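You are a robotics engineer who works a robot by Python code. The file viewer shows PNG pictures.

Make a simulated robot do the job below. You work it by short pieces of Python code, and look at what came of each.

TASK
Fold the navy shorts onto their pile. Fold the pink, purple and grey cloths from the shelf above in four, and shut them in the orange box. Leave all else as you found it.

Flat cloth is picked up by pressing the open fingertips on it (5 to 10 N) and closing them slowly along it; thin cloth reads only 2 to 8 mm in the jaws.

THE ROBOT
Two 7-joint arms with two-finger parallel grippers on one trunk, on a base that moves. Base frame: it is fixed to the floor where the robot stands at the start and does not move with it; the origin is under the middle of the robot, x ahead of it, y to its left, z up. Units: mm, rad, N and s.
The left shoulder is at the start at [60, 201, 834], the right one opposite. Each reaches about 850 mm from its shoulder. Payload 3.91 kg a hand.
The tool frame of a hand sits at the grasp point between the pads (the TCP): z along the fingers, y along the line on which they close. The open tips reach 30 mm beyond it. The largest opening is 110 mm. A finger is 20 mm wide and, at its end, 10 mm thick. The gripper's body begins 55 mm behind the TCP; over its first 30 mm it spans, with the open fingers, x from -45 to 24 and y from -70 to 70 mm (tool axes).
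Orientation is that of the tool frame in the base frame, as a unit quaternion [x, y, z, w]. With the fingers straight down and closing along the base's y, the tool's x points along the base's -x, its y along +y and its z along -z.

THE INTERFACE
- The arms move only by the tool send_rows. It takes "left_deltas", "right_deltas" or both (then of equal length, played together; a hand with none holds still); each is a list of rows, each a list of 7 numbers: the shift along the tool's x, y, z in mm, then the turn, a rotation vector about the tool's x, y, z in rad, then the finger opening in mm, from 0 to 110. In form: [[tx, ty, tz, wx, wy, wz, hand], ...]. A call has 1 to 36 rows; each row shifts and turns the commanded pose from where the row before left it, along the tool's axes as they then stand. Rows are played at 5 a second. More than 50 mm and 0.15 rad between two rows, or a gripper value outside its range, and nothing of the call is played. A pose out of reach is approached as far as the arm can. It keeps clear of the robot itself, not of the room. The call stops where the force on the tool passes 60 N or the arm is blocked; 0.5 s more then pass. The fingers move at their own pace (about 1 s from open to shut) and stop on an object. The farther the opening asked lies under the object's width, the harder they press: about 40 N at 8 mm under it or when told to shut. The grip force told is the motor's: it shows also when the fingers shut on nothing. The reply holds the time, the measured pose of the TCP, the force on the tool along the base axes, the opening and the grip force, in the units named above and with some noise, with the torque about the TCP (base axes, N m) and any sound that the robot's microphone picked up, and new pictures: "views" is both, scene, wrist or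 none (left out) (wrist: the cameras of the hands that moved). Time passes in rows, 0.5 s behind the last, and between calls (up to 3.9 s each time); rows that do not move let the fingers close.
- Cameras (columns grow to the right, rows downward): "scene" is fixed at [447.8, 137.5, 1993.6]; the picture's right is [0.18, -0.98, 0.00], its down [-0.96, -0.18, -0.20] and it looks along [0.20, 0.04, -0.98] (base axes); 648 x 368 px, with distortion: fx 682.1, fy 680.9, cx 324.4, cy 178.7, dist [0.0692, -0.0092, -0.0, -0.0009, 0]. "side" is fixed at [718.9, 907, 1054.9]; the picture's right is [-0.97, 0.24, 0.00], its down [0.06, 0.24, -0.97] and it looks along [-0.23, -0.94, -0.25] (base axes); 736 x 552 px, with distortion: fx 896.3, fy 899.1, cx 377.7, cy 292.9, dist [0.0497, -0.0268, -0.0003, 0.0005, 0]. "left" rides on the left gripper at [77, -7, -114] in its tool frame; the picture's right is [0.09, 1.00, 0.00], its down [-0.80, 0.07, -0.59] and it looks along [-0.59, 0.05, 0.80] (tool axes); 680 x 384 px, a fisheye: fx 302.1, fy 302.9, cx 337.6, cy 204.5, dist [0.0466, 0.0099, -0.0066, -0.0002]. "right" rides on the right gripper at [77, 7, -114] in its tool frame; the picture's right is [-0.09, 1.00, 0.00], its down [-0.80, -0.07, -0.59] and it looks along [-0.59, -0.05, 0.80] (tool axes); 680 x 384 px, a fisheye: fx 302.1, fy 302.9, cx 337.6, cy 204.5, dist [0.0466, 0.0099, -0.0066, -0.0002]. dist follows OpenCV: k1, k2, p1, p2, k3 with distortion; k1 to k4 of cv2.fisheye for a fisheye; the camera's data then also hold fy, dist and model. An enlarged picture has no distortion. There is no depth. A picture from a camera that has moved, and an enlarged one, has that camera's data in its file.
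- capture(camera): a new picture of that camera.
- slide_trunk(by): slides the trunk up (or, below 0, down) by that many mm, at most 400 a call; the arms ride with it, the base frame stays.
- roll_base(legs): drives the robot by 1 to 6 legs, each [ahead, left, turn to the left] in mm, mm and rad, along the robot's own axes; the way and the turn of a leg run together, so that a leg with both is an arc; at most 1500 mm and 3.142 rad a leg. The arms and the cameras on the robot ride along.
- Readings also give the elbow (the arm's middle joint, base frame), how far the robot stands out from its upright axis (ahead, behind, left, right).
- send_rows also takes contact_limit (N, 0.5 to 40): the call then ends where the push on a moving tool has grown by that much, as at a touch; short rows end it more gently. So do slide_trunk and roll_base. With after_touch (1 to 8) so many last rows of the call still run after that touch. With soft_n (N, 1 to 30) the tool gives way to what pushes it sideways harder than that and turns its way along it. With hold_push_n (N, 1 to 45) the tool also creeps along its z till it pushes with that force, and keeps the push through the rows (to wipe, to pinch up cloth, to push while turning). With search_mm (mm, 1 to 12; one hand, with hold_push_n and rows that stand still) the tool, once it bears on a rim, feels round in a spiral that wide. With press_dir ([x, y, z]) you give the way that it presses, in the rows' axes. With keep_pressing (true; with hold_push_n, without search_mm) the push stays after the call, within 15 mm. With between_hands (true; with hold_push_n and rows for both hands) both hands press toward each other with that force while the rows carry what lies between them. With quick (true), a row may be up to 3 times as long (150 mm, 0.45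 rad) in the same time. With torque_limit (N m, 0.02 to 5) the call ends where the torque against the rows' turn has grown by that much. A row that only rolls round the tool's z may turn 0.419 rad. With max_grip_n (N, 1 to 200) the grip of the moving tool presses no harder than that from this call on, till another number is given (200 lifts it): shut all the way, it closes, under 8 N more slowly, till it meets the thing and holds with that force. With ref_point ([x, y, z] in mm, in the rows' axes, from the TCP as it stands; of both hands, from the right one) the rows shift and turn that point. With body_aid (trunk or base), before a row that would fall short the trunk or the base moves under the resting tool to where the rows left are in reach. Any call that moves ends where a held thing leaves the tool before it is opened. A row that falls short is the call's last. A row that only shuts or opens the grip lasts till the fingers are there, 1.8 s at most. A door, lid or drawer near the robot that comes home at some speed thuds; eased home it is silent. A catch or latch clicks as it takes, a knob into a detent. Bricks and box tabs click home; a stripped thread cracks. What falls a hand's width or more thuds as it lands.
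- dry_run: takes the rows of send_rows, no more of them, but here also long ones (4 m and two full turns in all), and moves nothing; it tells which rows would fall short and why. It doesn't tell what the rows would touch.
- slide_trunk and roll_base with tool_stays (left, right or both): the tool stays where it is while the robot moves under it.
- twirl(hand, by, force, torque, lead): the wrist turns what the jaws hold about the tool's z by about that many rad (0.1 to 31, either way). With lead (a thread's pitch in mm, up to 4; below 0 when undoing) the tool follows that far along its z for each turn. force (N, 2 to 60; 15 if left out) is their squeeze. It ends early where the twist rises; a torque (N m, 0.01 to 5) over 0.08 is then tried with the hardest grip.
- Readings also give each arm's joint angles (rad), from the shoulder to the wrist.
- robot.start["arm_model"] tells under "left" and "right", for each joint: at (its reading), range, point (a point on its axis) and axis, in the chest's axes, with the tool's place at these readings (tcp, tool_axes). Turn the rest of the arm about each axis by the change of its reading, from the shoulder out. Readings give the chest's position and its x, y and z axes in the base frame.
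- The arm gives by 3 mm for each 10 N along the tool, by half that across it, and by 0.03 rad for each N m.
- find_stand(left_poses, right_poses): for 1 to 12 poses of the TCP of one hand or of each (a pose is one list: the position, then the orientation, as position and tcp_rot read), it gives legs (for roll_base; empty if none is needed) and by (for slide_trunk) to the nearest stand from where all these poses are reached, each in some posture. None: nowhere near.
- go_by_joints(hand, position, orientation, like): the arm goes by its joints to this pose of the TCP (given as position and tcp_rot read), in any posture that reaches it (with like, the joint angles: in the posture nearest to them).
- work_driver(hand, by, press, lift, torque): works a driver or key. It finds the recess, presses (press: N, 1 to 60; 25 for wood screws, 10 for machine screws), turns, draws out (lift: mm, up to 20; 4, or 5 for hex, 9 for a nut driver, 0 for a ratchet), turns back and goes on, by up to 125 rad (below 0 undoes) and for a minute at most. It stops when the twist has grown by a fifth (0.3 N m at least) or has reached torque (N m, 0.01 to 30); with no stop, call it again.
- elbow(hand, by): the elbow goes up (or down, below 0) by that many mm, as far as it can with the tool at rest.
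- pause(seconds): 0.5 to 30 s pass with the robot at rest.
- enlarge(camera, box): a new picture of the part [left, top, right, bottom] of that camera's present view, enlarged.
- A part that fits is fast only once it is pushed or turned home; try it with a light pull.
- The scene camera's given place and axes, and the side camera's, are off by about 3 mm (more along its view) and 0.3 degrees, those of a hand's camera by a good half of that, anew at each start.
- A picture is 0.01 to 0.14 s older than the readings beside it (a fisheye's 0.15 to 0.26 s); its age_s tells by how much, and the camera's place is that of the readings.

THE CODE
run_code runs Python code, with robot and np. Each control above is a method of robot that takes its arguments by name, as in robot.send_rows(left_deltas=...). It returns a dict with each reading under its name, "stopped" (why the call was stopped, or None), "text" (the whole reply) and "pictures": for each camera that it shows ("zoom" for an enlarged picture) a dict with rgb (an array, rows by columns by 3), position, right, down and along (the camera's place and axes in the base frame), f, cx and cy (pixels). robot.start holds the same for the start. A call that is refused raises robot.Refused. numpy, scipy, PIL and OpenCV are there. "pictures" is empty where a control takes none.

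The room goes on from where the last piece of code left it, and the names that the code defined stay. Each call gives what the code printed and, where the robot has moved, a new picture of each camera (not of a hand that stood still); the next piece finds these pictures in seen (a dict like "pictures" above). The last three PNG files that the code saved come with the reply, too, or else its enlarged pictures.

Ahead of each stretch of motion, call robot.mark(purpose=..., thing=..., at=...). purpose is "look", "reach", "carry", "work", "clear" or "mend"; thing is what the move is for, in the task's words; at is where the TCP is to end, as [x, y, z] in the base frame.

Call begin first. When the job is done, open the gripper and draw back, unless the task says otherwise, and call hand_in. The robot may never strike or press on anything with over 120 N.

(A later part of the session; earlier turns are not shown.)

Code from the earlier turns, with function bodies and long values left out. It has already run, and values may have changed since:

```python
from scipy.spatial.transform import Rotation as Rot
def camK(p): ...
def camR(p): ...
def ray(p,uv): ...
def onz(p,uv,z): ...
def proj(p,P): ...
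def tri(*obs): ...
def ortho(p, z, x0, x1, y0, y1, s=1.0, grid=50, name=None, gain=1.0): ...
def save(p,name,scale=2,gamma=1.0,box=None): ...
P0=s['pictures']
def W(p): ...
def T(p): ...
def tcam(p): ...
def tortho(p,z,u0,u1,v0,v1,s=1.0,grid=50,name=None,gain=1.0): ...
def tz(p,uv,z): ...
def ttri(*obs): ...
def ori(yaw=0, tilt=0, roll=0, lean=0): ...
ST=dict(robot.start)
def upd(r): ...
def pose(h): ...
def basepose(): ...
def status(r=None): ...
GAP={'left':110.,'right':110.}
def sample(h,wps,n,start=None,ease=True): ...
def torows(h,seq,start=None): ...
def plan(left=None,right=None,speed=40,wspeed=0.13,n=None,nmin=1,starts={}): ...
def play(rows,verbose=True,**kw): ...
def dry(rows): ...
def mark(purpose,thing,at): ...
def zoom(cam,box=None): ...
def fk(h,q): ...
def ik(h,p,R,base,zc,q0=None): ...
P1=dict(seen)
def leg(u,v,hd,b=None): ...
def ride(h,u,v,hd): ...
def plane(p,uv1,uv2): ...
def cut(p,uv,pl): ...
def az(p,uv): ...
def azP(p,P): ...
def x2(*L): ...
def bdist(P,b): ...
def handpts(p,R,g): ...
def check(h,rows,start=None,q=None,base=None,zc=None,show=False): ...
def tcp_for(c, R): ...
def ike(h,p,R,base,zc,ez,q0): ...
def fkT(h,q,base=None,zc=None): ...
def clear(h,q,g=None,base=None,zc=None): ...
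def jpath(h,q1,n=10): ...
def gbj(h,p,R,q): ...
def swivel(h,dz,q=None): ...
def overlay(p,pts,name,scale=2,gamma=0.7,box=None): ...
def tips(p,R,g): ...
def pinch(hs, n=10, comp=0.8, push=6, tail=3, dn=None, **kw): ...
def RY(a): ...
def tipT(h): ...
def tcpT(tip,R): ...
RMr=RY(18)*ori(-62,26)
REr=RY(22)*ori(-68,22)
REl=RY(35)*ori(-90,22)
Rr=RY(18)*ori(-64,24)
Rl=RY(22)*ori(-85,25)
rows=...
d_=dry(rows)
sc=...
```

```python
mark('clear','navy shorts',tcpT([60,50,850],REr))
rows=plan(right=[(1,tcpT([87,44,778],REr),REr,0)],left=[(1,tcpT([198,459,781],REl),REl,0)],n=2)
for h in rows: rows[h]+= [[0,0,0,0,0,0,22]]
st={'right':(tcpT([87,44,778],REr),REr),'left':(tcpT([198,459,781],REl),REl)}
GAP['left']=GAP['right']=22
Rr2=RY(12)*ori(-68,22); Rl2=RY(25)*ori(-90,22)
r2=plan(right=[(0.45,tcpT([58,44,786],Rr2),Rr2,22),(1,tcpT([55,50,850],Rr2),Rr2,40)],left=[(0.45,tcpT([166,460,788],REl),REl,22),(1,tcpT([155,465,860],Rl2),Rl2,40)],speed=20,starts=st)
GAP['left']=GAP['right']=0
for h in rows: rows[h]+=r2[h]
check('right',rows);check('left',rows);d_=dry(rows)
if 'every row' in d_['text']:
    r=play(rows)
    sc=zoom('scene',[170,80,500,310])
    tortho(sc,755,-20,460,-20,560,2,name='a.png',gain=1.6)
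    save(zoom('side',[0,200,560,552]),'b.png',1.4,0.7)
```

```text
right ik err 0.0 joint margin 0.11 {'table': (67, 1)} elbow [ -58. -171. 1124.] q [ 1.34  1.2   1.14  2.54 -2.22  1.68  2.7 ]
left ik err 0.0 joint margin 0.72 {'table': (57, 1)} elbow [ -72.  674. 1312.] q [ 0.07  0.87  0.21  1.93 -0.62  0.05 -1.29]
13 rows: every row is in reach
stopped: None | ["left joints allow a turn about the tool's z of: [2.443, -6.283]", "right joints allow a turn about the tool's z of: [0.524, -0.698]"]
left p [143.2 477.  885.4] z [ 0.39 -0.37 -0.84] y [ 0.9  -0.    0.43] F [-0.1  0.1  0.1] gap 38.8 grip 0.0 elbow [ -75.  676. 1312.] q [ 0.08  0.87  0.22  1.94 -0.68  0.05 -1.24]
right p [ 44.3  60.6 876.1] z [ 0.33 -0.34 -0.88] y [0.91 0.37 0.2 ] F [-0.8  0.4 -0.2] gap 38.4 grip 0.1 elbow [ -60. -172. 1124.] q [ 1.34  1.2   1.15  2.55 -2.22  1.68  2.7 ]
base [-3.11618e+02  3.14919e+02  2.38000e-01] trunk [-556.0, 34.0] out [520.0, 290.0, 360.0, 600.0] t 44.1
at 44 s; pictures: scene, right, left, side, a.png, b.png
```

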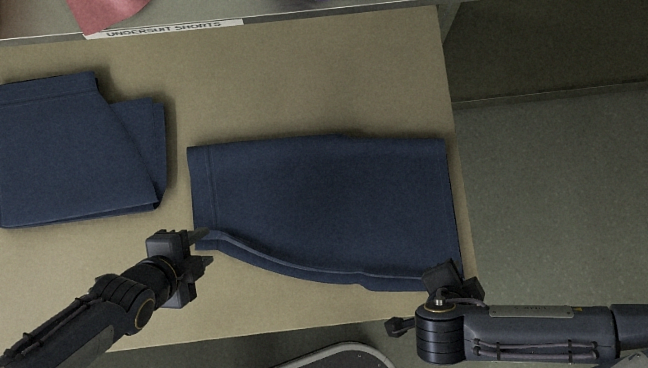

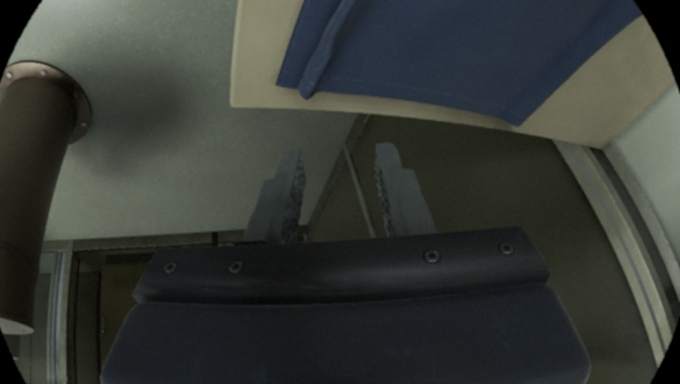

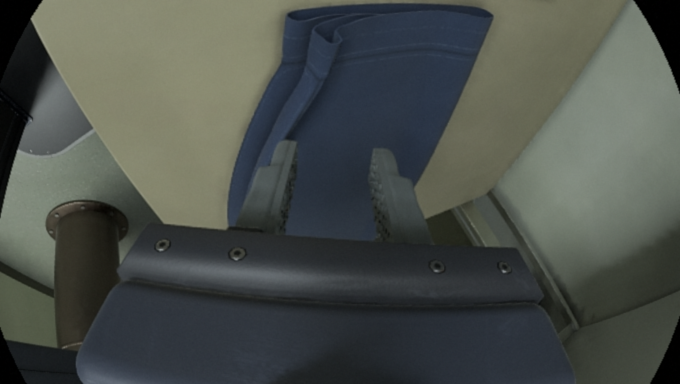

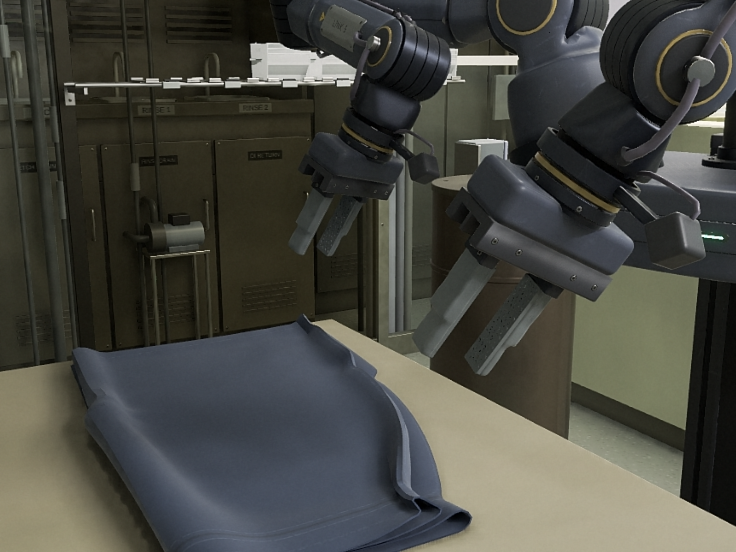

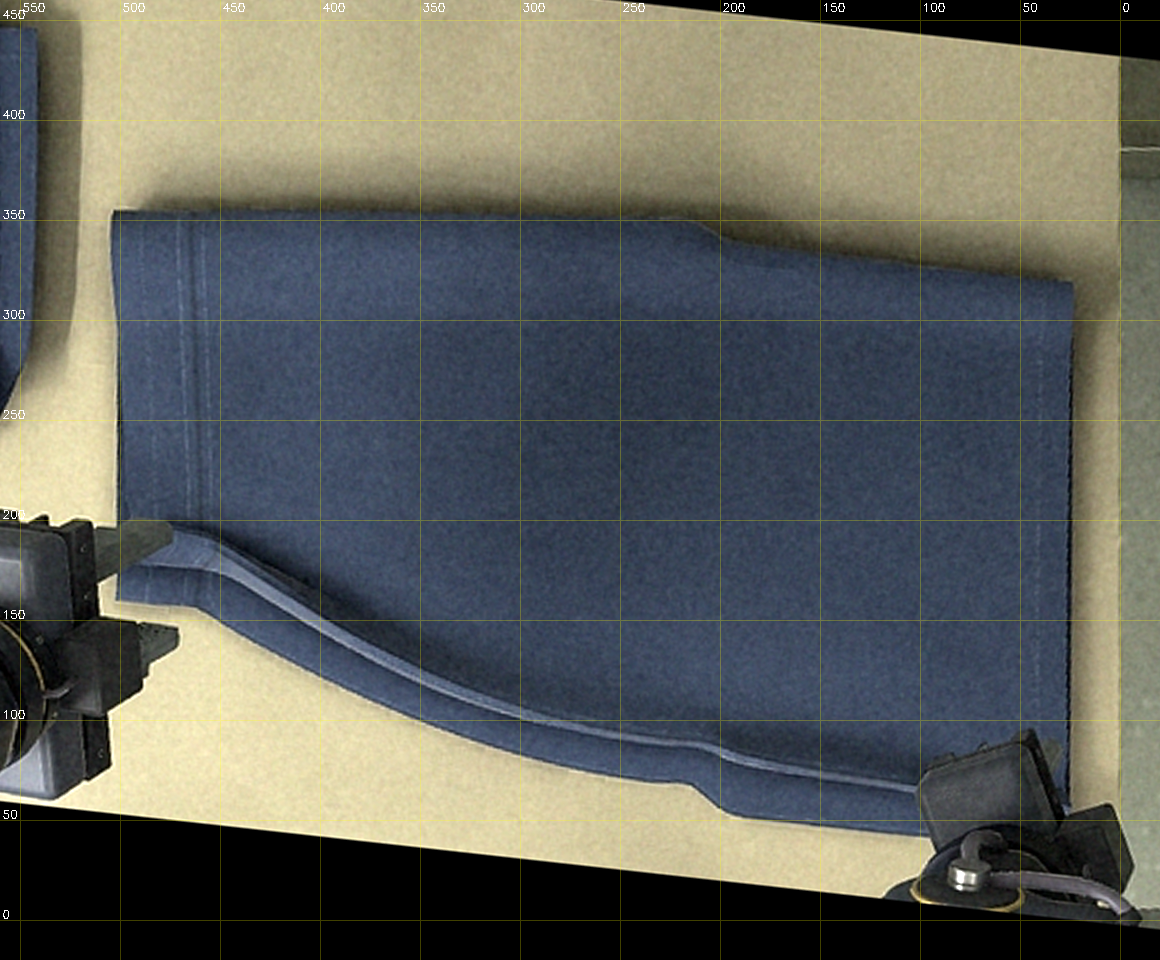

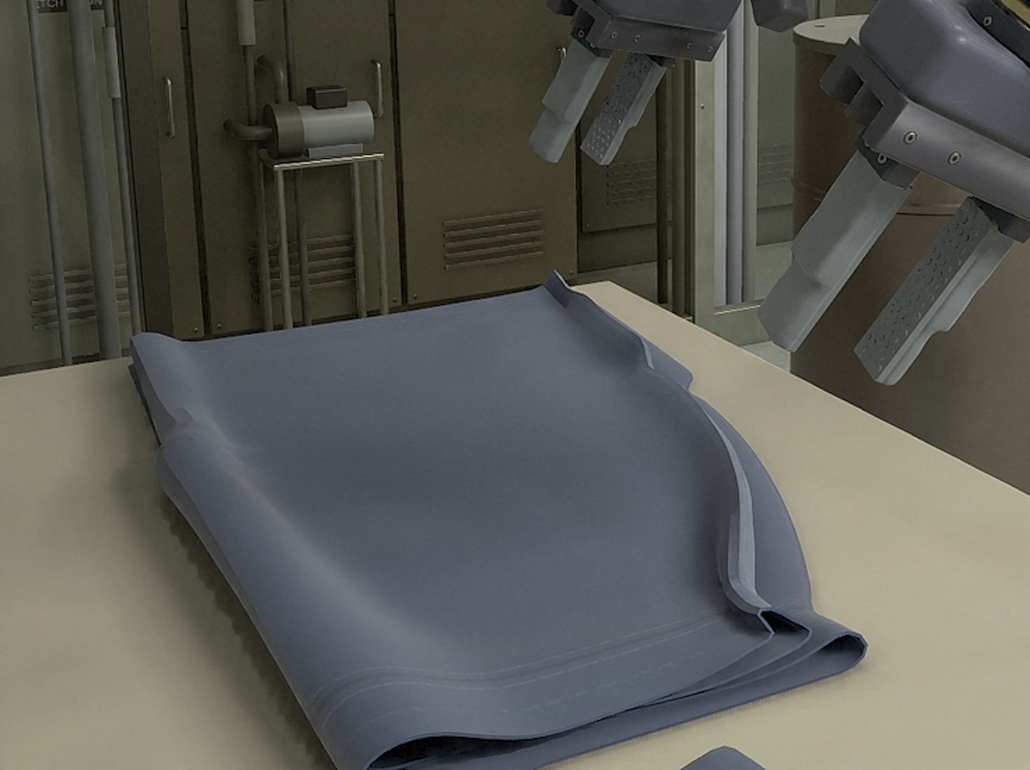

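```python
print('drum foot',tz(seen['right'],[(90,115),(50,62)],0),tz(seen['left'],[(88,203),(128,222),(46,222)],0))
RL=RY(-3.5)*ori(-90,15); RR=RY(3.5)*ori(-90,15)
gL=tcp_for([294,47,753],RL); gR=tcp_for([63,47,753],RR)
for b in [(-260,240,-20),(-270,260,-25),(-280,280,-30),(-260,200,-15)]:
    bb=(b[0],b[1],np.radians(b[2])); print(b)
    st={h:(ride(h,*b),Rot.from_euler('z',bb[2]-basepose()[2])*pose(h)[1]) for h in('left','right')}
    print({h:st[h][0].round(0) for h in st})
    rows=plan(right=[(0.6,gR+[-20,-30,75],RR,70),(1,gR+[0,0,35],RR,70)],left=[(0.6,gL+[0,20,65],RL,64),(1,gL+[0,0,35],RL,64)],speed=40,starts=st)
    check('right',rows,start=st['right'],base=bb);check('left',rows,start=st['left'],base=bb)
```

```text
drum foot [[-538.9 -675.     0. ]
 [-623.1 -414.8    0. ]] [[-636.4 -432.5    0. ]
 [-545.  -669.1    0. ]
 [-908.7 -448.8    0. ]]
(-260, 240, -20)
{'left': array([208., 123., 885.]), 'right': array([-104., -169.,  876.])}
right ik err 0.0 joint margin 0.1 {} elbow [ -43. -200. 1023.] q [ 0.5   1.68  1.09  2.03 -2.02  1.78  2.84]
left ik err 0.0 joint margin 0.75 {'shelf': (80, 8)} elbow [ 168.  298. 1212.] q [-0.11  1.29  0.15  1.13 -0.35  0.74 -0.81]
(-270, 260, -25)
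{'left': array([187., 103., 885.]), 'right': array([-151., -161.,  876.])}
right ik err 0.0 joint margin 0.12 {} elbow [ -78. -187. 1029.] q [ 0.44  1.68  1.1   1.95 -2.02  1.75  2.72]
left ik err 0.0 joint margin 0.75 {'shelf': (80, 9)} elbow [ 170.  300. 1211.] q [-0.04  1.27  0.15  1.12 -0.35  0.74 -0.8 ]
(-280, 280, -30)
{'left': array([161.,  84., 885.]), 'right': array([-198., -150.,  876.])}
right ik err 0.0 joint margin 0.12 {} elbow [-111. -169. 1033.] q [ 0.38  1.69  1.11  1.85 -2.02  1.71  2.6 ]
left ik err 0.0 joint margin 0.74 {'shelf': (80, 10)} elbow [ 171.  301. 1210.] q [ 0.02  1.25  0.14  1.11 -0.34  0.74 -0.79]
(-260, 200, -15)
{'left': array([217., 124., 885.]), 'right': array([ -69., -194.,  876.])}
right ik err 8.0 joint margin 0.05 {} elbow [  -8. -207.  992.] q [ 0.51  1.78  1.14  2.05 -2.05  1.9   2.94]
left ik err 0.0 joint margin 0.75 {'shelf': (81, 8)} elbow [ 160.  291. 1212.] q [-0.12  1.3   0.17  1.15 -0.37  0.74 -0.86]
at 44 s; pictures: none, as the robot has not moved
```

```python
zc=ST['chest position'][2]
RR=RY(3.5)*ori(-90,8); gR=tcp_for([63,47,753],RR)
b3_=(-270,260,-25); bb=(b3_[0],b3_[1],np.radians(b3_[2]))
st={h:(ride(h,*b3_),Rot.from_euler('z',bb[2]-basepose()[2])*pose(h)[1]) for h in('left','right')}
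rows=plan(right=[(0.6,gR+[-40,-40,75],RR,70),(1,gR+[0,0,35],RR,70)],left=[(0.6,gL+[0,20,65],RL,64),(1,gL+[0,0,35],RL,64)],speed=40,starts=st)
ql,sl=check('left',rows,start=st['left'],base=bb)
def pairpose(c,yaw,tilt,sep):
    # centre of the two tips, heading of the fingers, tilt; returns TCP poses for left,right
    R=ori(yaw,tilt); y=Rot.from_euler('z',yaw,degrees=True).apply([0,1,0])
    return (tcpT(np.array(c)+y*sep/2,R),R),(tcpT(np.array(c)-y*sep/2,R),R)
for dz in (0,100,180):
    q0,pts,e_=swivel('right',dz) if dz else (np.array(ST['right_joint angles']),None,0)
    print('swivel',dz,q0.round(2))
    qr,sr=check('right',rows,start=st['right'],base=bb,q=q0)
    keys=[(0.3,[178,110,900],-85,25),(0.65,[170,190,1100],-55,45),(1,[130,120,1270],-25,60)]
    rows2=plan(left=[(t,*pairpose(c,y,tl,175)[0],0) for t,c,y,tl in keys],right=[(t,*pairpose(c,y,tl,175)[1],0) for t,c,y,tl in keys],starts={'left':sl,'right':sr})
    check('right',rows2,start=sr,base=bb,q=qr);check('left',rows2,start=sl,base=bb,q=ql)
```

```text
left ik err 0.0 joint margin 0.75 {'shelf': (80, 7)} elbow [ 170.  300. 1211.] q [-0.04  1.27  0.15  1.12 -0.35  0.74 -0.8 ]
swivel 0 [ 1.34  1.2   1.15  2.55 -2.22  1.68  2.7 ]
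right ik err 0.0 joint margin 0.12 {} elbow [-100. -204. 1025.] q [ 0.52  1.67  1.14  1.96 -1.98  1.65  2.64]
right ik err 0.0 joint margin 0.05 {} elbow [-207. -161. 1357.] q [ 0.33  0.58  1.75  1.99 -1.63  1.67  1.51]
left ik err 0.0 joint margin 0.48 {'shelf': (87, 5)} elbow [-310.  392. 1398.] q [ 0.9  -0.8   0.99  2.1   0.45  0.5  -0.18]
swivel 100 [ 1.14  0.91  0.9   2.55 -2.17  1.39  2.91]
right ik err 0.0 joint margin 0.07 {} elbow [ -79. -202. 1105.] q [ 0.4   1.45  0.95  1.96 -1.83  1.4   2.73]
right ik err 0.0 joint margin 0.05 {} elbow [-207. -161. 1357.] q [ 0.33  0.58  1.75  1.99 -1.63  1.67  1.51]
left ik err 0.0 joint margin 0.48 {'shelf': (87, 5)} elbow [-310.  392. 1398.] q [ 0.9  -0.8   0.99  2.1   0.45  0.5  -0.18]
swivel 180 [ 1.03  0.75  0.76  2.54 -2.12  1.19  2.95]
right ik err 0.0 joint margin 0.05 {} elbow [ -77. -200. 1116.] q [ 0.38  1.43  0.92  1.96 -1.81  1.37  2.74]
right ik err 0.0 joint margin 0.05 {} elbow [-207. -161. 1357.] q [ 0.33  0.58  1.75  1.99 -1.63  1.67  1.51]
left ik err 0.0 joint margin 0.48 {'shelf': (87, 5)} elbow [-310.  392. 1398.] q [ 0.9  -0.8   0.99  2.1   0.45  0.5  -0.18]
at 44 s; pictures: none, as the robot has not moved
```

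```python
tortho(P1['left'],750,-400,750,600,1600,0.9,grid=100,name='a.png',gain=1.5)
tortho(P0['left'],0,-700,500,400,1500,0.9,grid=100,name='b.png',gain=1.8)
save(zoom('left',[0,0,120,200]),'c.png',1,0.7)
```

```text
at 44 s; pictures: a.png, b.png, c.png
```

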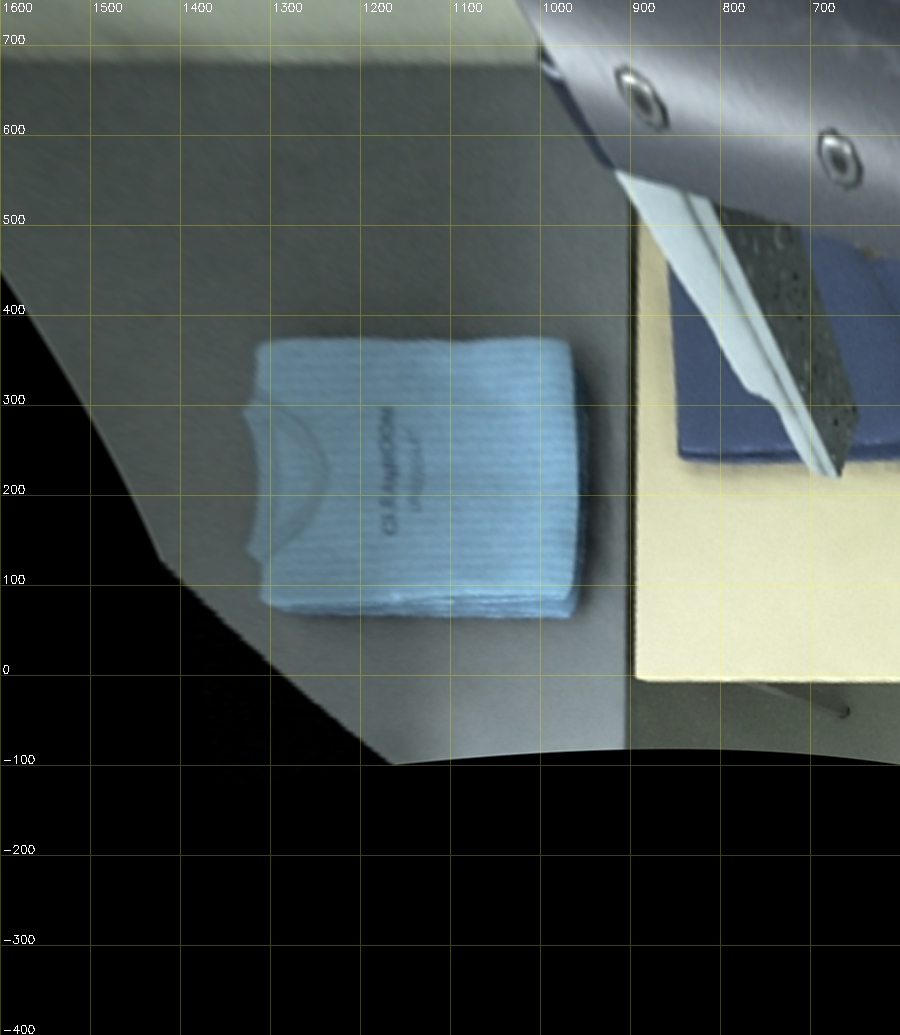

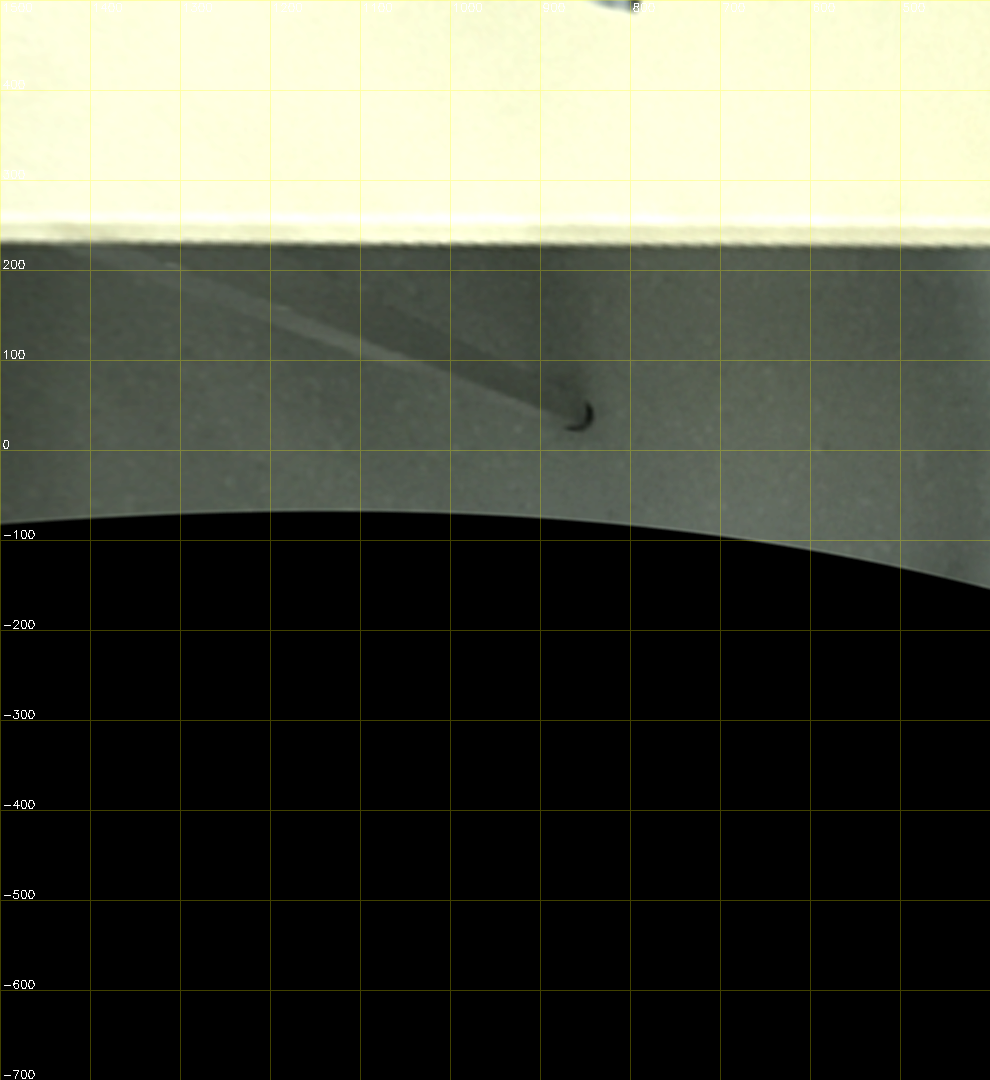

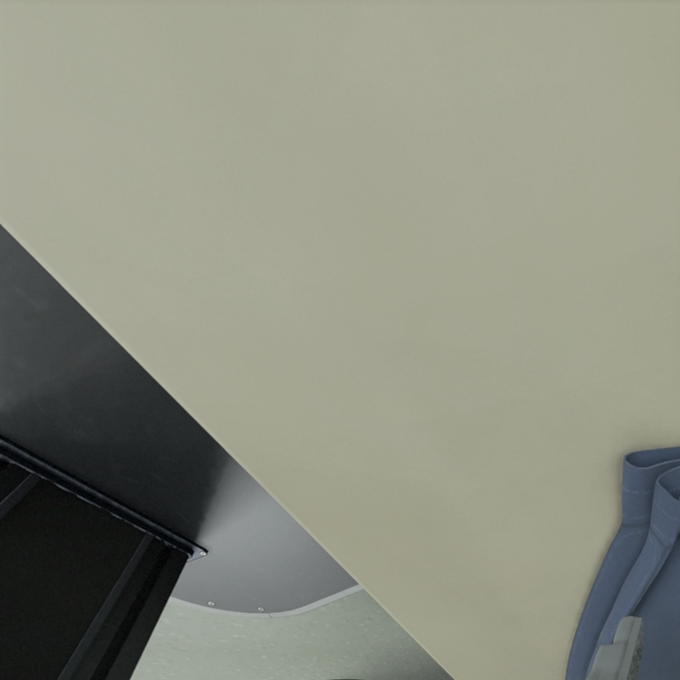

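```python
RR=RY(3.5)*ori(-90,6); gR=tcp_for([63,47,753],RR)
RL=RY(-3.5)*ori(-90,12); gL=tcp_for([294,47,753],RL)
mark('reach','navy shorts',gL)
r=upd(robot.roll_base(legs=[leg(-265,255,-24)])); status(r)
rows=plan(right=[(0.6,gR+[-40,-40,75],RR,70),(1,gR+[0,0,40],RR,70)],left=[(0.6,gL+[-20,15,65],RL,64),(1,gL+[0,0,40],RL,64)],speed=40)
check('right',rows);check('left',rows);d_=dry(rows)
if 'every row' in d_['text'] and not r['stopped']:
    r=play(rows)
    P6=dict(seen) 
```

```text
stopped: None | []
left p [193.7 106.4 885.3] z [ 0.09 -0.54 -0.84] y [ 0.72 -0.55  0.43] F [-0.   0.2  0.1] gap 38.8 grip 0.1 elbow [ 142.  396. 1312.] q [ 0.08  0.86  0.21  1.94 -0.68  0.05 -1.24]
right p [-137.9 -164.4  876.3] z [ 0.05 -0.47 -0.88] y [ 0.95 -0.25  0.2 ] F [-0.3  0.6  0.1] gap 38.4 grip 0.0 elbow [-362. -285. 1124.] q [ 1.34  1.2   1.15  2.55 -2.22  1.68  2.7 ]
base [-267.156  253.949   -0.414] trunk [-556.0, 34.0] out [520.0, 290.0, 360.0, 600.0] t 46.3
right ik err 0.0 joint margin 0.12 {} elbow [ -97. -214. 1024.] q [ 0.56  1.66  1.15  1.99 -1.96  1.64  2.66]
left ik err 0.0 joint margin 0.75 {} elbow [ 163.  285. 1216.] q [-0.11  1.28  0.1   1.09 -0.33  0.79 -0.78]
14 rows: every row is in reach
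stopped: None | ["left joints allow a turn about the tool's z of: [2.443, -4.363]", "right joints allow a turn about the tool's z of: [0.524, -5.76]"]
left p [296.9  44.  824.4] z [-0.06 -0.21 -0.98] y [ 1.   -0.   -0.06] F [0.1 0.3 0.1] gap 63.6 grip 0.0 elbow [ 162.  285. 1220.] q [-0.11  1.27  0.09  1.11 -0.32  0.78 -0.79]
right p [ 61.6  41.  823.7] z [ 0.06 -0.11 -0.99] y [1.   0.   0.06] F [-0.3  0.2 -0.1] gap 69.4 grip 0.0 elbow [ -95. -214. 1027.] q [ 0.55  1.65  1.15  2.   -1.96  1.64  2.66]
base [-267.127  254.045   -0.414] trunk [-556.0, 34.0] out [660.0, 290.0, 290.0, 420.0] t 49.4
at 49 s; pictures: scene, right, left, side
```

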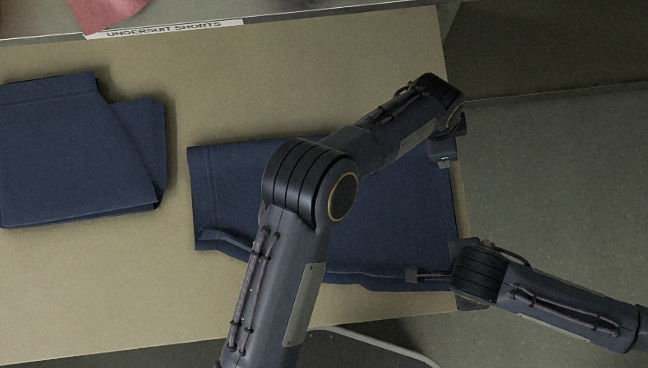

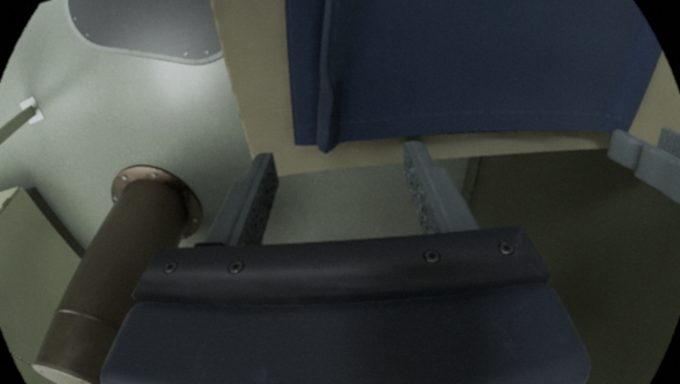

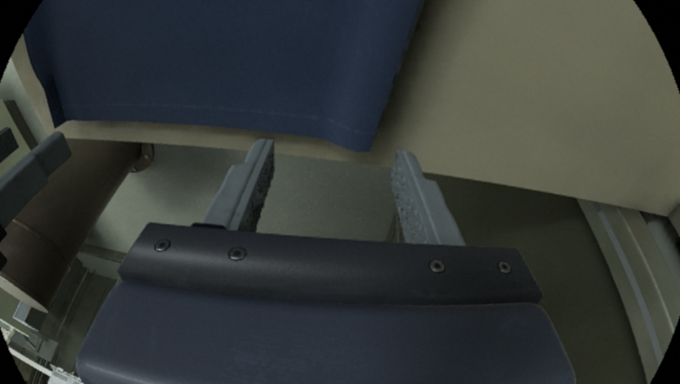

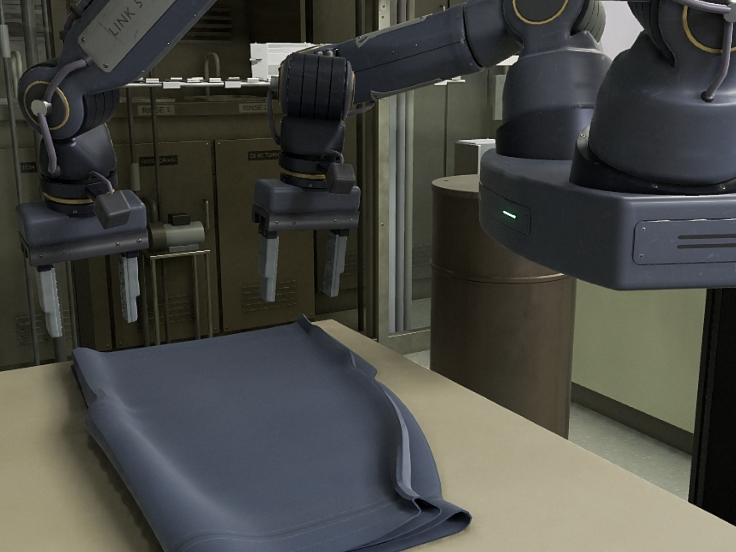

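```python
P6=dict(seen)
overlay(P6['right'],tips(gR,RR,70),'a.png',3,0.6,[150,0,560,260])
overlay(P6['left'],tips(gL,RL,64),'b.png',3,0.7,[150,0,560,260])
print(tz(P6['right'],[(294,145),(326,152),(420,137)],754),tz(P6['left'],[(368,152),(385,110),(260,129)],760))
print(ttri((P6['left'],(368,152)),(P6['side'],(74,350))),ttri((P6['right'],(326,152)),(P6['side'],(303,315))))
save(zoom('side',[40,290,200,420]),'c.png',1,0.7)
```

```text
[[ 36.   28.7 754. ]
 [ 56.6  20.3 754. ]
 [121.9  25.2 754. ]] [[313.4  20.1 760. ]
 [318.6  53.5 760. ]
 [240.7  29.4 760. ]]
(array([313.5,  25.3, 767.4]), [1.0, 1.0]) (array([ 57. ,  29.6, 768.9]), [0.0, 0.0])
at 49 s; pictures: a.png, b.png, c.png
```

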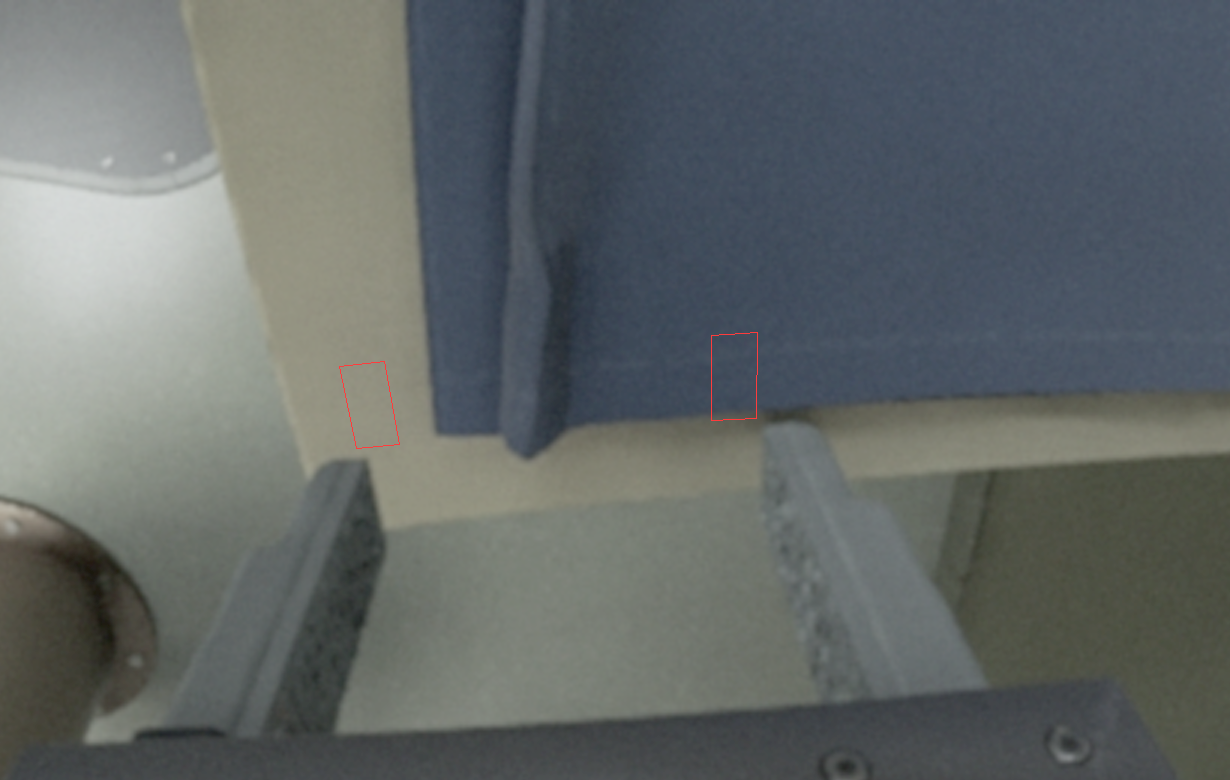

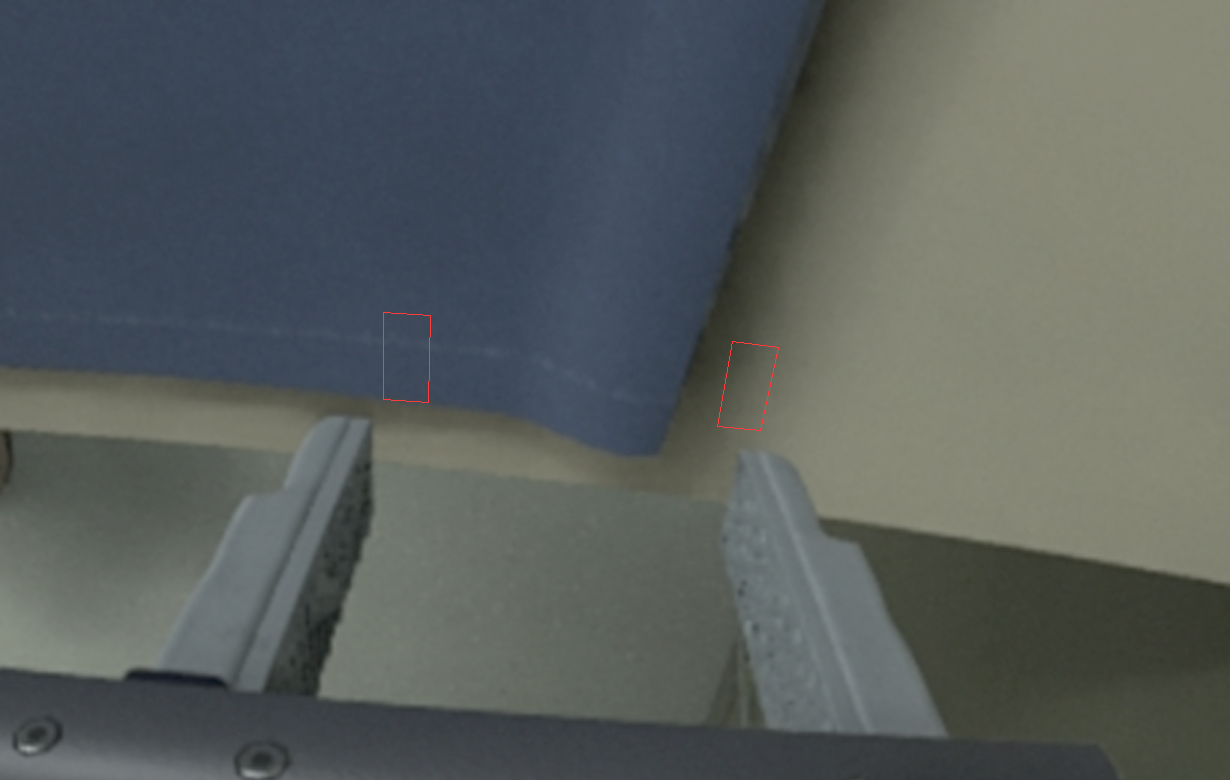

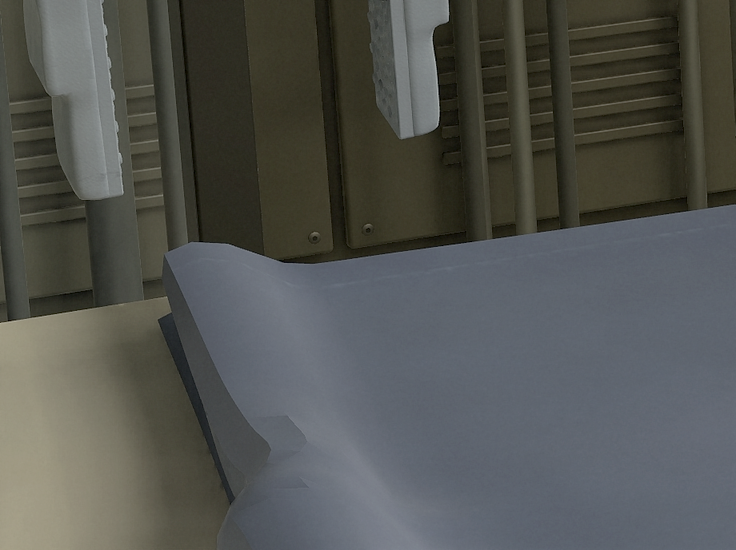

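```python
RR=RY(2.2)*ori(-90,6); gR=tcp_for([80,58,754],RR)      # outer finger on the lower leg's edge, beside the upper leg's
RL=RY(-4)*ori(-90,12); gL=tcp_for([289,58,753],RL)
rows=plan(right=[(0.5,gR+[0,0,22],RR,62),(1,gR+[0,0,4],RR,62)],left=[(0.5,gL+[0,0,22],RL,64),(1,gL+[0,0,4],RL,64)],speed=14)
mark('reach','navy shorts',gL)
r=play(rows,verbose=False)
def press(hs,push=6,n=5,**kw):
    dn=sum(pose(h)[1].inv().apply([0,0,-1]) for h in hs); dn/=np.linalg.norm(dn)
    return play({h:[[0,0,0,0,0,0,GAP[h]]]*n for h in hs},hold_push_n=push,press_dir=[float(x) for x in dn],**kw)
r=press(['left','right'])
for h in('left','right'):
    print(h,[t[:,2].min().round(1) for t in tips(*pose(h),ST[h+'_finger_gap'])],ST[h+'_moment'])
save(zoom('side',[30,270,380,400]),'c.png',1.5,0.7)
```

```text
stopped: None | ["left joints allow a turn about the tool's z of: [2.443, -4.538]", "right joints allow a turn about the tool's z of: [0.524, -5.76]"]
left p [290.8  54.1 785. ] z [-0.06 -0.21 -0.98] y [ 1.   -0.   -0.06] F [ 0.  -0.2  6.6] gap 63.6 grip 0.1 elbow [ 169.  285. 1198.] q [-0.08  1.33  0.08  1.12 -0.33  0.71 -0.8 ]
right p [ 78.7  51.2 783.8] z [ 0.03 -0.1  -0.99] y [ 1.   -0.    0.04] F [0.1 0.2 6.2] gap 62.6 grip 0.0 elbow [ -84. -198. 1007.] q [ 0.52  1.72  1.08  1.88 -2.01  1.58  2.64]
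base [-267.127  254.045   -0.414] trunk [-556.0, 34.0] out [650.0, 290.0, 290.0, 400.0] t 51.8
left [np.float64(755.6), np.float64(751.0)] [0.1, -0.13, -0.01]
right [np.float64(751.5), np.float64(754.1)] [0.01, -0.05, -0.01]
at 52 s; pictures: scene, right, left, side, c.png
```

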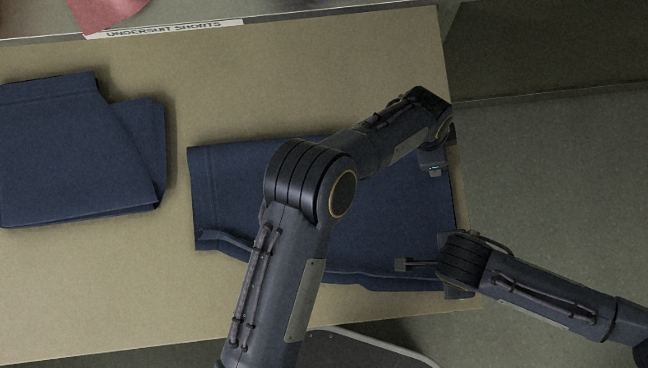

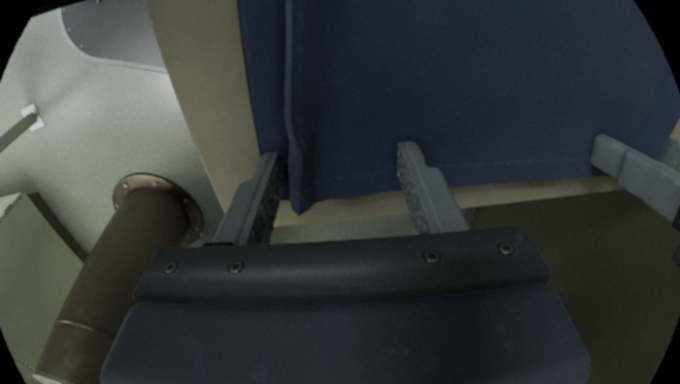

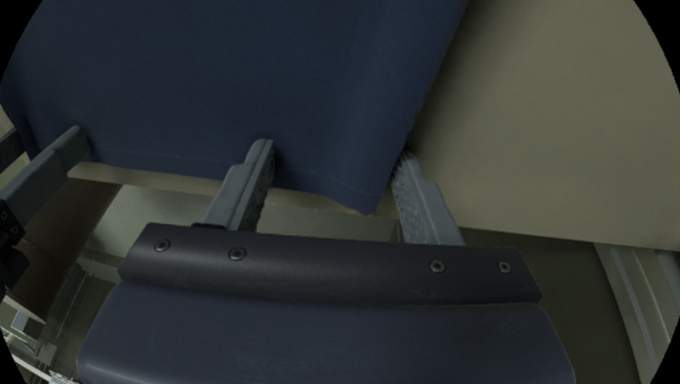

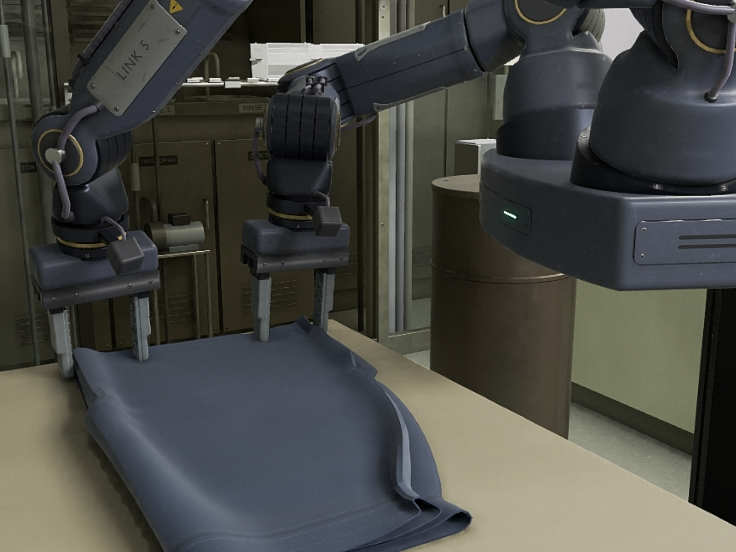

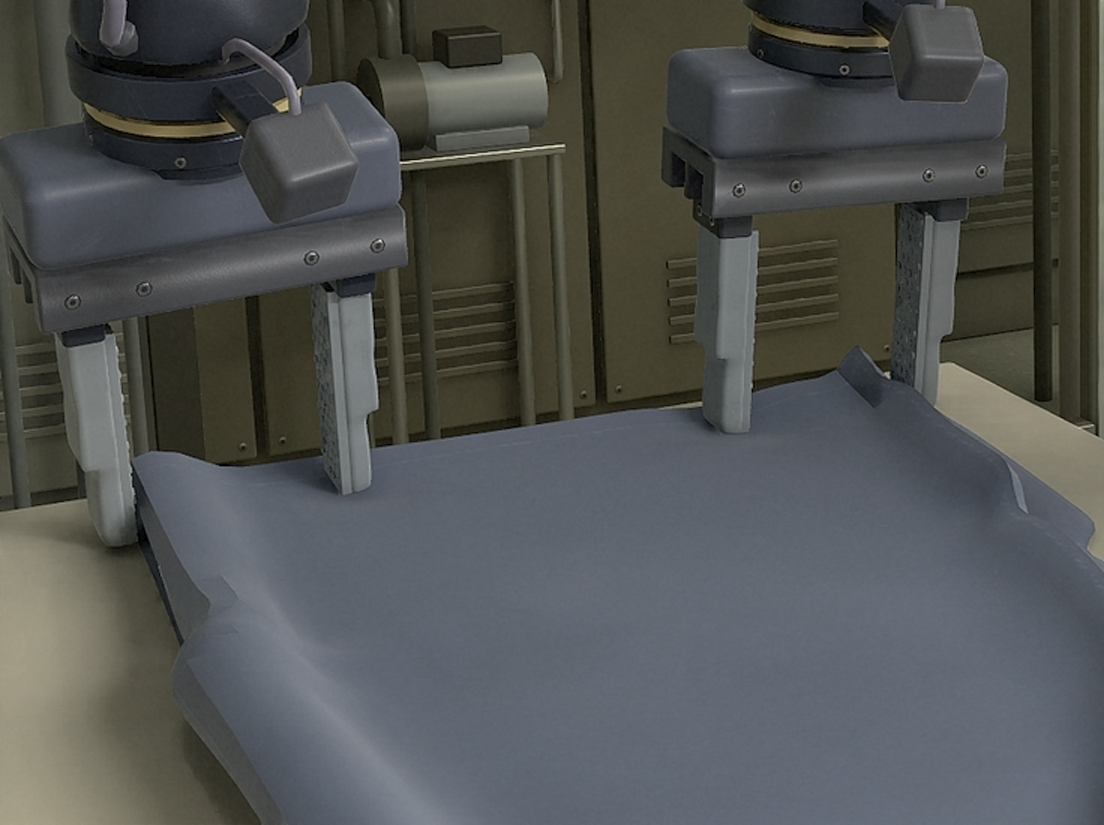

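```python
def pinch2(hs,n=10,push=6,tail=3,gend=7,**kw):
    # hs: {hand:(side of the finger that stays, extra tilt in deg that keeps the moving tip down, share of the way the hand shifts)}
    rows={}
    for h,(sg,da,comp) in hs.items():
        p0,R0=pose(h); g0=GAP[h]; anchor=p0+R0.apply([0,sg*g0/2,30]); seq=[]
        for i in range(n+tail):
            f=min(1,max(0,i/n)); g=g0+(gend-g0)*f*comp
            # rotate about tool x so that the finger on side -sg goes deeper (+z)
            a=np.radians(da)*min(1,(f/0.8))**2
            R=R0*Rot.from_rotvec([-sg*a,0,0])
            seq.append((anchor-R.apply([0,sg*g/2,30]),R,max(0,g0*(1-(i+1)/n))))
        rows[h]=torows(h,seq)
    dn=sum(pose(h)[1].inv().apply([0,0,-1]) for h in hs); dn/=np.linalg.norm(dn)
    return play(rows,hold_push_n=push,press_dir=[float(x) for x in dn],**kw)
# sign check
R_=RL*Rot.from_rotvec([0.1,0,0]); print(R_.apply([0,10,0])[2]-RL.apply([0,10,0])[2])
mark('work','navy shorts',gL)
r=pinch2({'left':(-1,5,1.0),'right':(1,3,1.0)})
save(zoom('side',[30,270,380,400]),'c.png',1.5,0.7)
```

```text
-0.9706545023437354
stopped: None | ["left joints allow a turn about the tool's z of: [2.443, -4.538]", "right joints allow a turn about the tool's z of: [0.524, -5.76]"]
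left p [266.   53.7 785.6] z [-0.15 -0.21 -0.97] y [ 0.99 -0.02 -0.15] F [ 1.3 -0.2  5.6] gap 7.1 grip 34.3 elbow [ 171.  291. 1197.] q [-0.06  1.32  0.12  1.15 -0.3   0.76 -0.82]
right p [104.6  51.6 784.4] z [ 0.09 -0.1  -0.99] y [1.   0.01 0.09] F [-2.2  0.6  4.3] gap 8.5 grip 22.0 elbow [ -76. -192. 1013.] q [ 0.48  1.72  1.08  1.82 -2.03  1.54  2.61]
base [-267.127  254.045   -0.414] trunk [-556.0, 34.0] out [640.0, 290.0, 290.0, 390.0] t 55.3
at 55 s; pictures: scene, right, left, side, c.png
```

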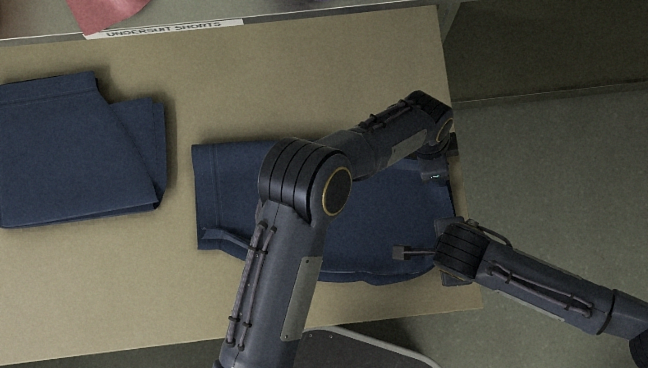

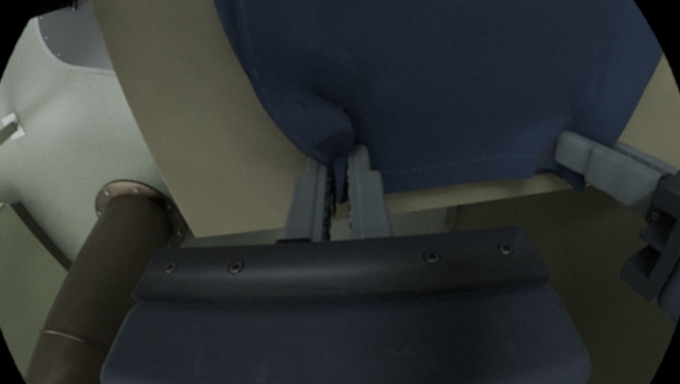

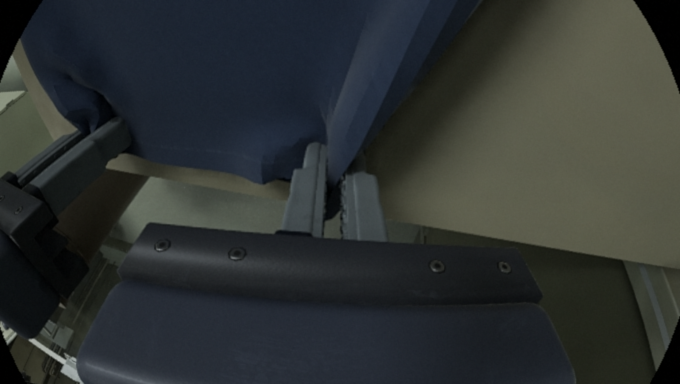

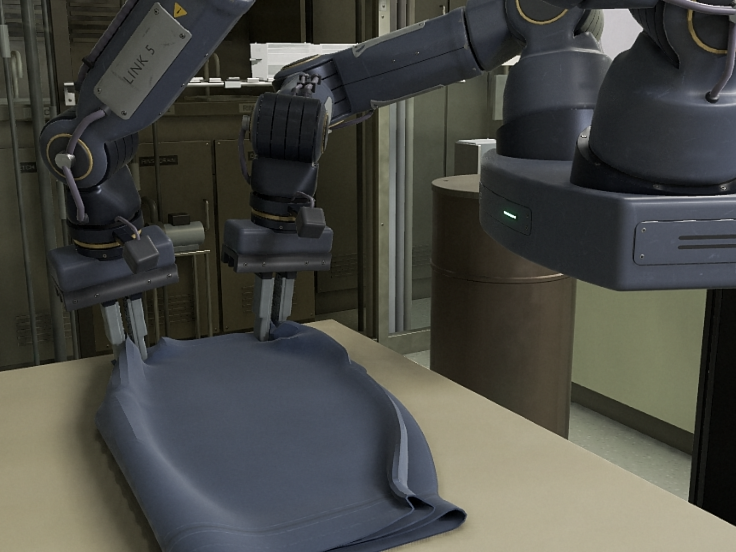

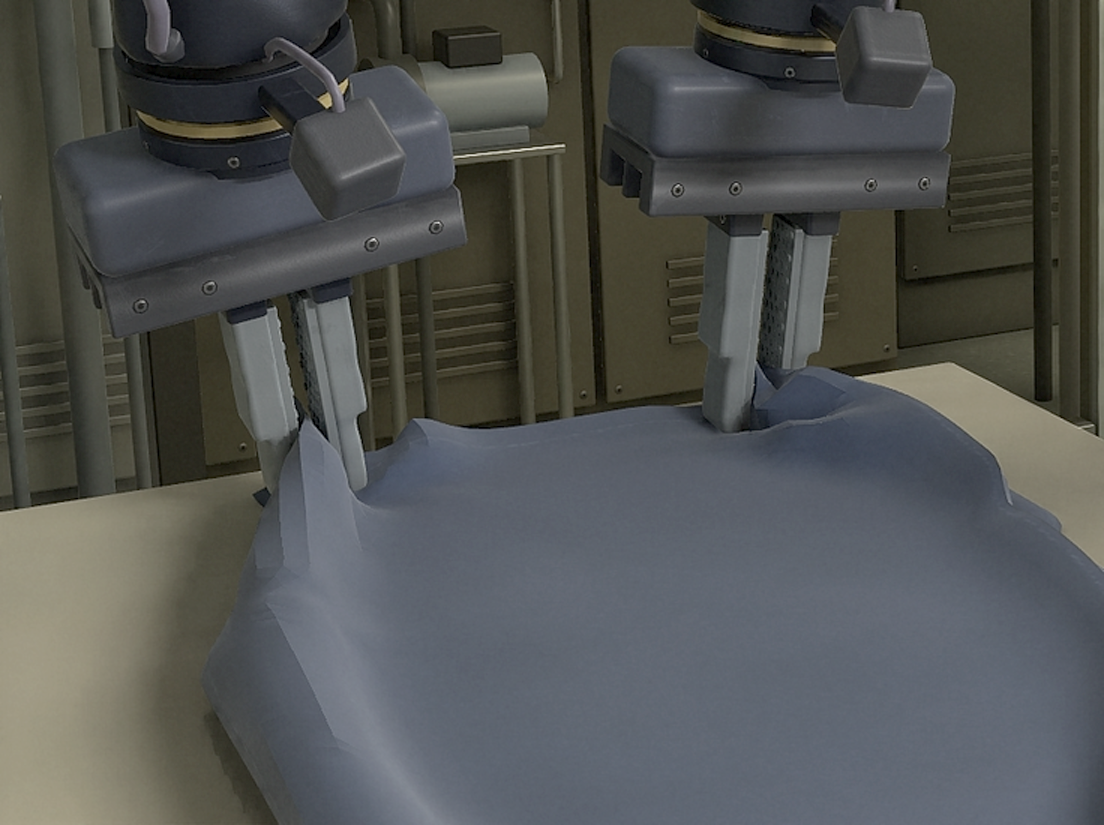

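```python
class Pair:
    def __init__(s,yaw0):
        s.c=(tipT('left')+tipT('right'))/2; F=Rot.from_euler('z',yaw0,degrees=True)
        s.rel={h:(F.inv().apply(pose(h)[0]-s.c),F.inv()*pose(h)[1]) for h in('left','right')}
    def at(s,c,yaw,tilt,spread=0):
        F=Rot.from_euler('z',yaw,degrees=True)*RY(tilt)
        return {h:(np.array(c,float)+F.apply(s.rel[h][0]+[0,spread/2*(1 if h=='left' else -1),0]),F*s.rel[h][1]) for h in s.rel}
    def plan(s,keys,g=0,**kw):
        return plan(**{h:[(k[0],*s.at(*k[1:])[h],g) for k in keys] for h in s.rel},**kw)
PR=Pair(-90); print(PR.c)
keys=[(0.25,[182,105,870],-84,10),(0.62,[150,165,1075],-52,28),(1,[72,150,1275],-24,38)]
rows=PR.plan(keys,speed=32)
check('right',rows);check('left',rows);d_=dry(rows)
if 'every row' in d_['text']:
    mark('carry','navy shorts',[450,757,820])
    first={h:rows[h][:7] for h in rows}
    r=play(first)
    save(zoom('side',[0,120,500,500]),'c.png',1.5,0.7)
```

```text
[184.35390762  47.99924829 755.64655003]
right ik err 0.0 joint margin 0.05 {} elbow [-146. -164. 1332.] q [ 0.22  0.73  1.98  1.88 -1.38  1.96  1.54]
left ik err 0.0 joint margin 0.48 {'shelf': (74, 6), 'table': (83, 0)} elbow [-318.  474. 1389.] q [ 0.53 -0.73  0.75  2.06  0.25  0.81 -0.02]
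24 rows: every row is in reach
stopped: None | ["left joints allow a turn about the tool's z of: [2.793, -4.712]", "right joints allow a turn about the tool's z of: [0.349, -5.76]"]
left p [259.4 132.3 909.3] z [-0.09 -0.41 -0.91] y [ 0.99  0.1  -0.14] F [ 0.1 -0.  -0.5] gap 7.1 grip 34.2 elbow [ 147.  412. 1304.] q [ 0.15  0.87  0.25  1.61 -0.2   0.6  -0.88]
right p [101.1 107.1 908. ] z [ 0.14 -0.28 -0.95] y [0.98 0.17 0.09] F [-0.   0.6 -0.8] gap 8.2 grip 20.6 elbow [  -9. -135. 1127.] q [ 0.13  1.48  1.16  1.88 -1.76  1.74  2.72]
base [-267.127  254.045   -0.414] trunk [-556.0, 34.0] out [590.0, 290.0, 390.0, 310.0] t 58.1
at 58 s; pictures: scene, right, left, side, c.png
```

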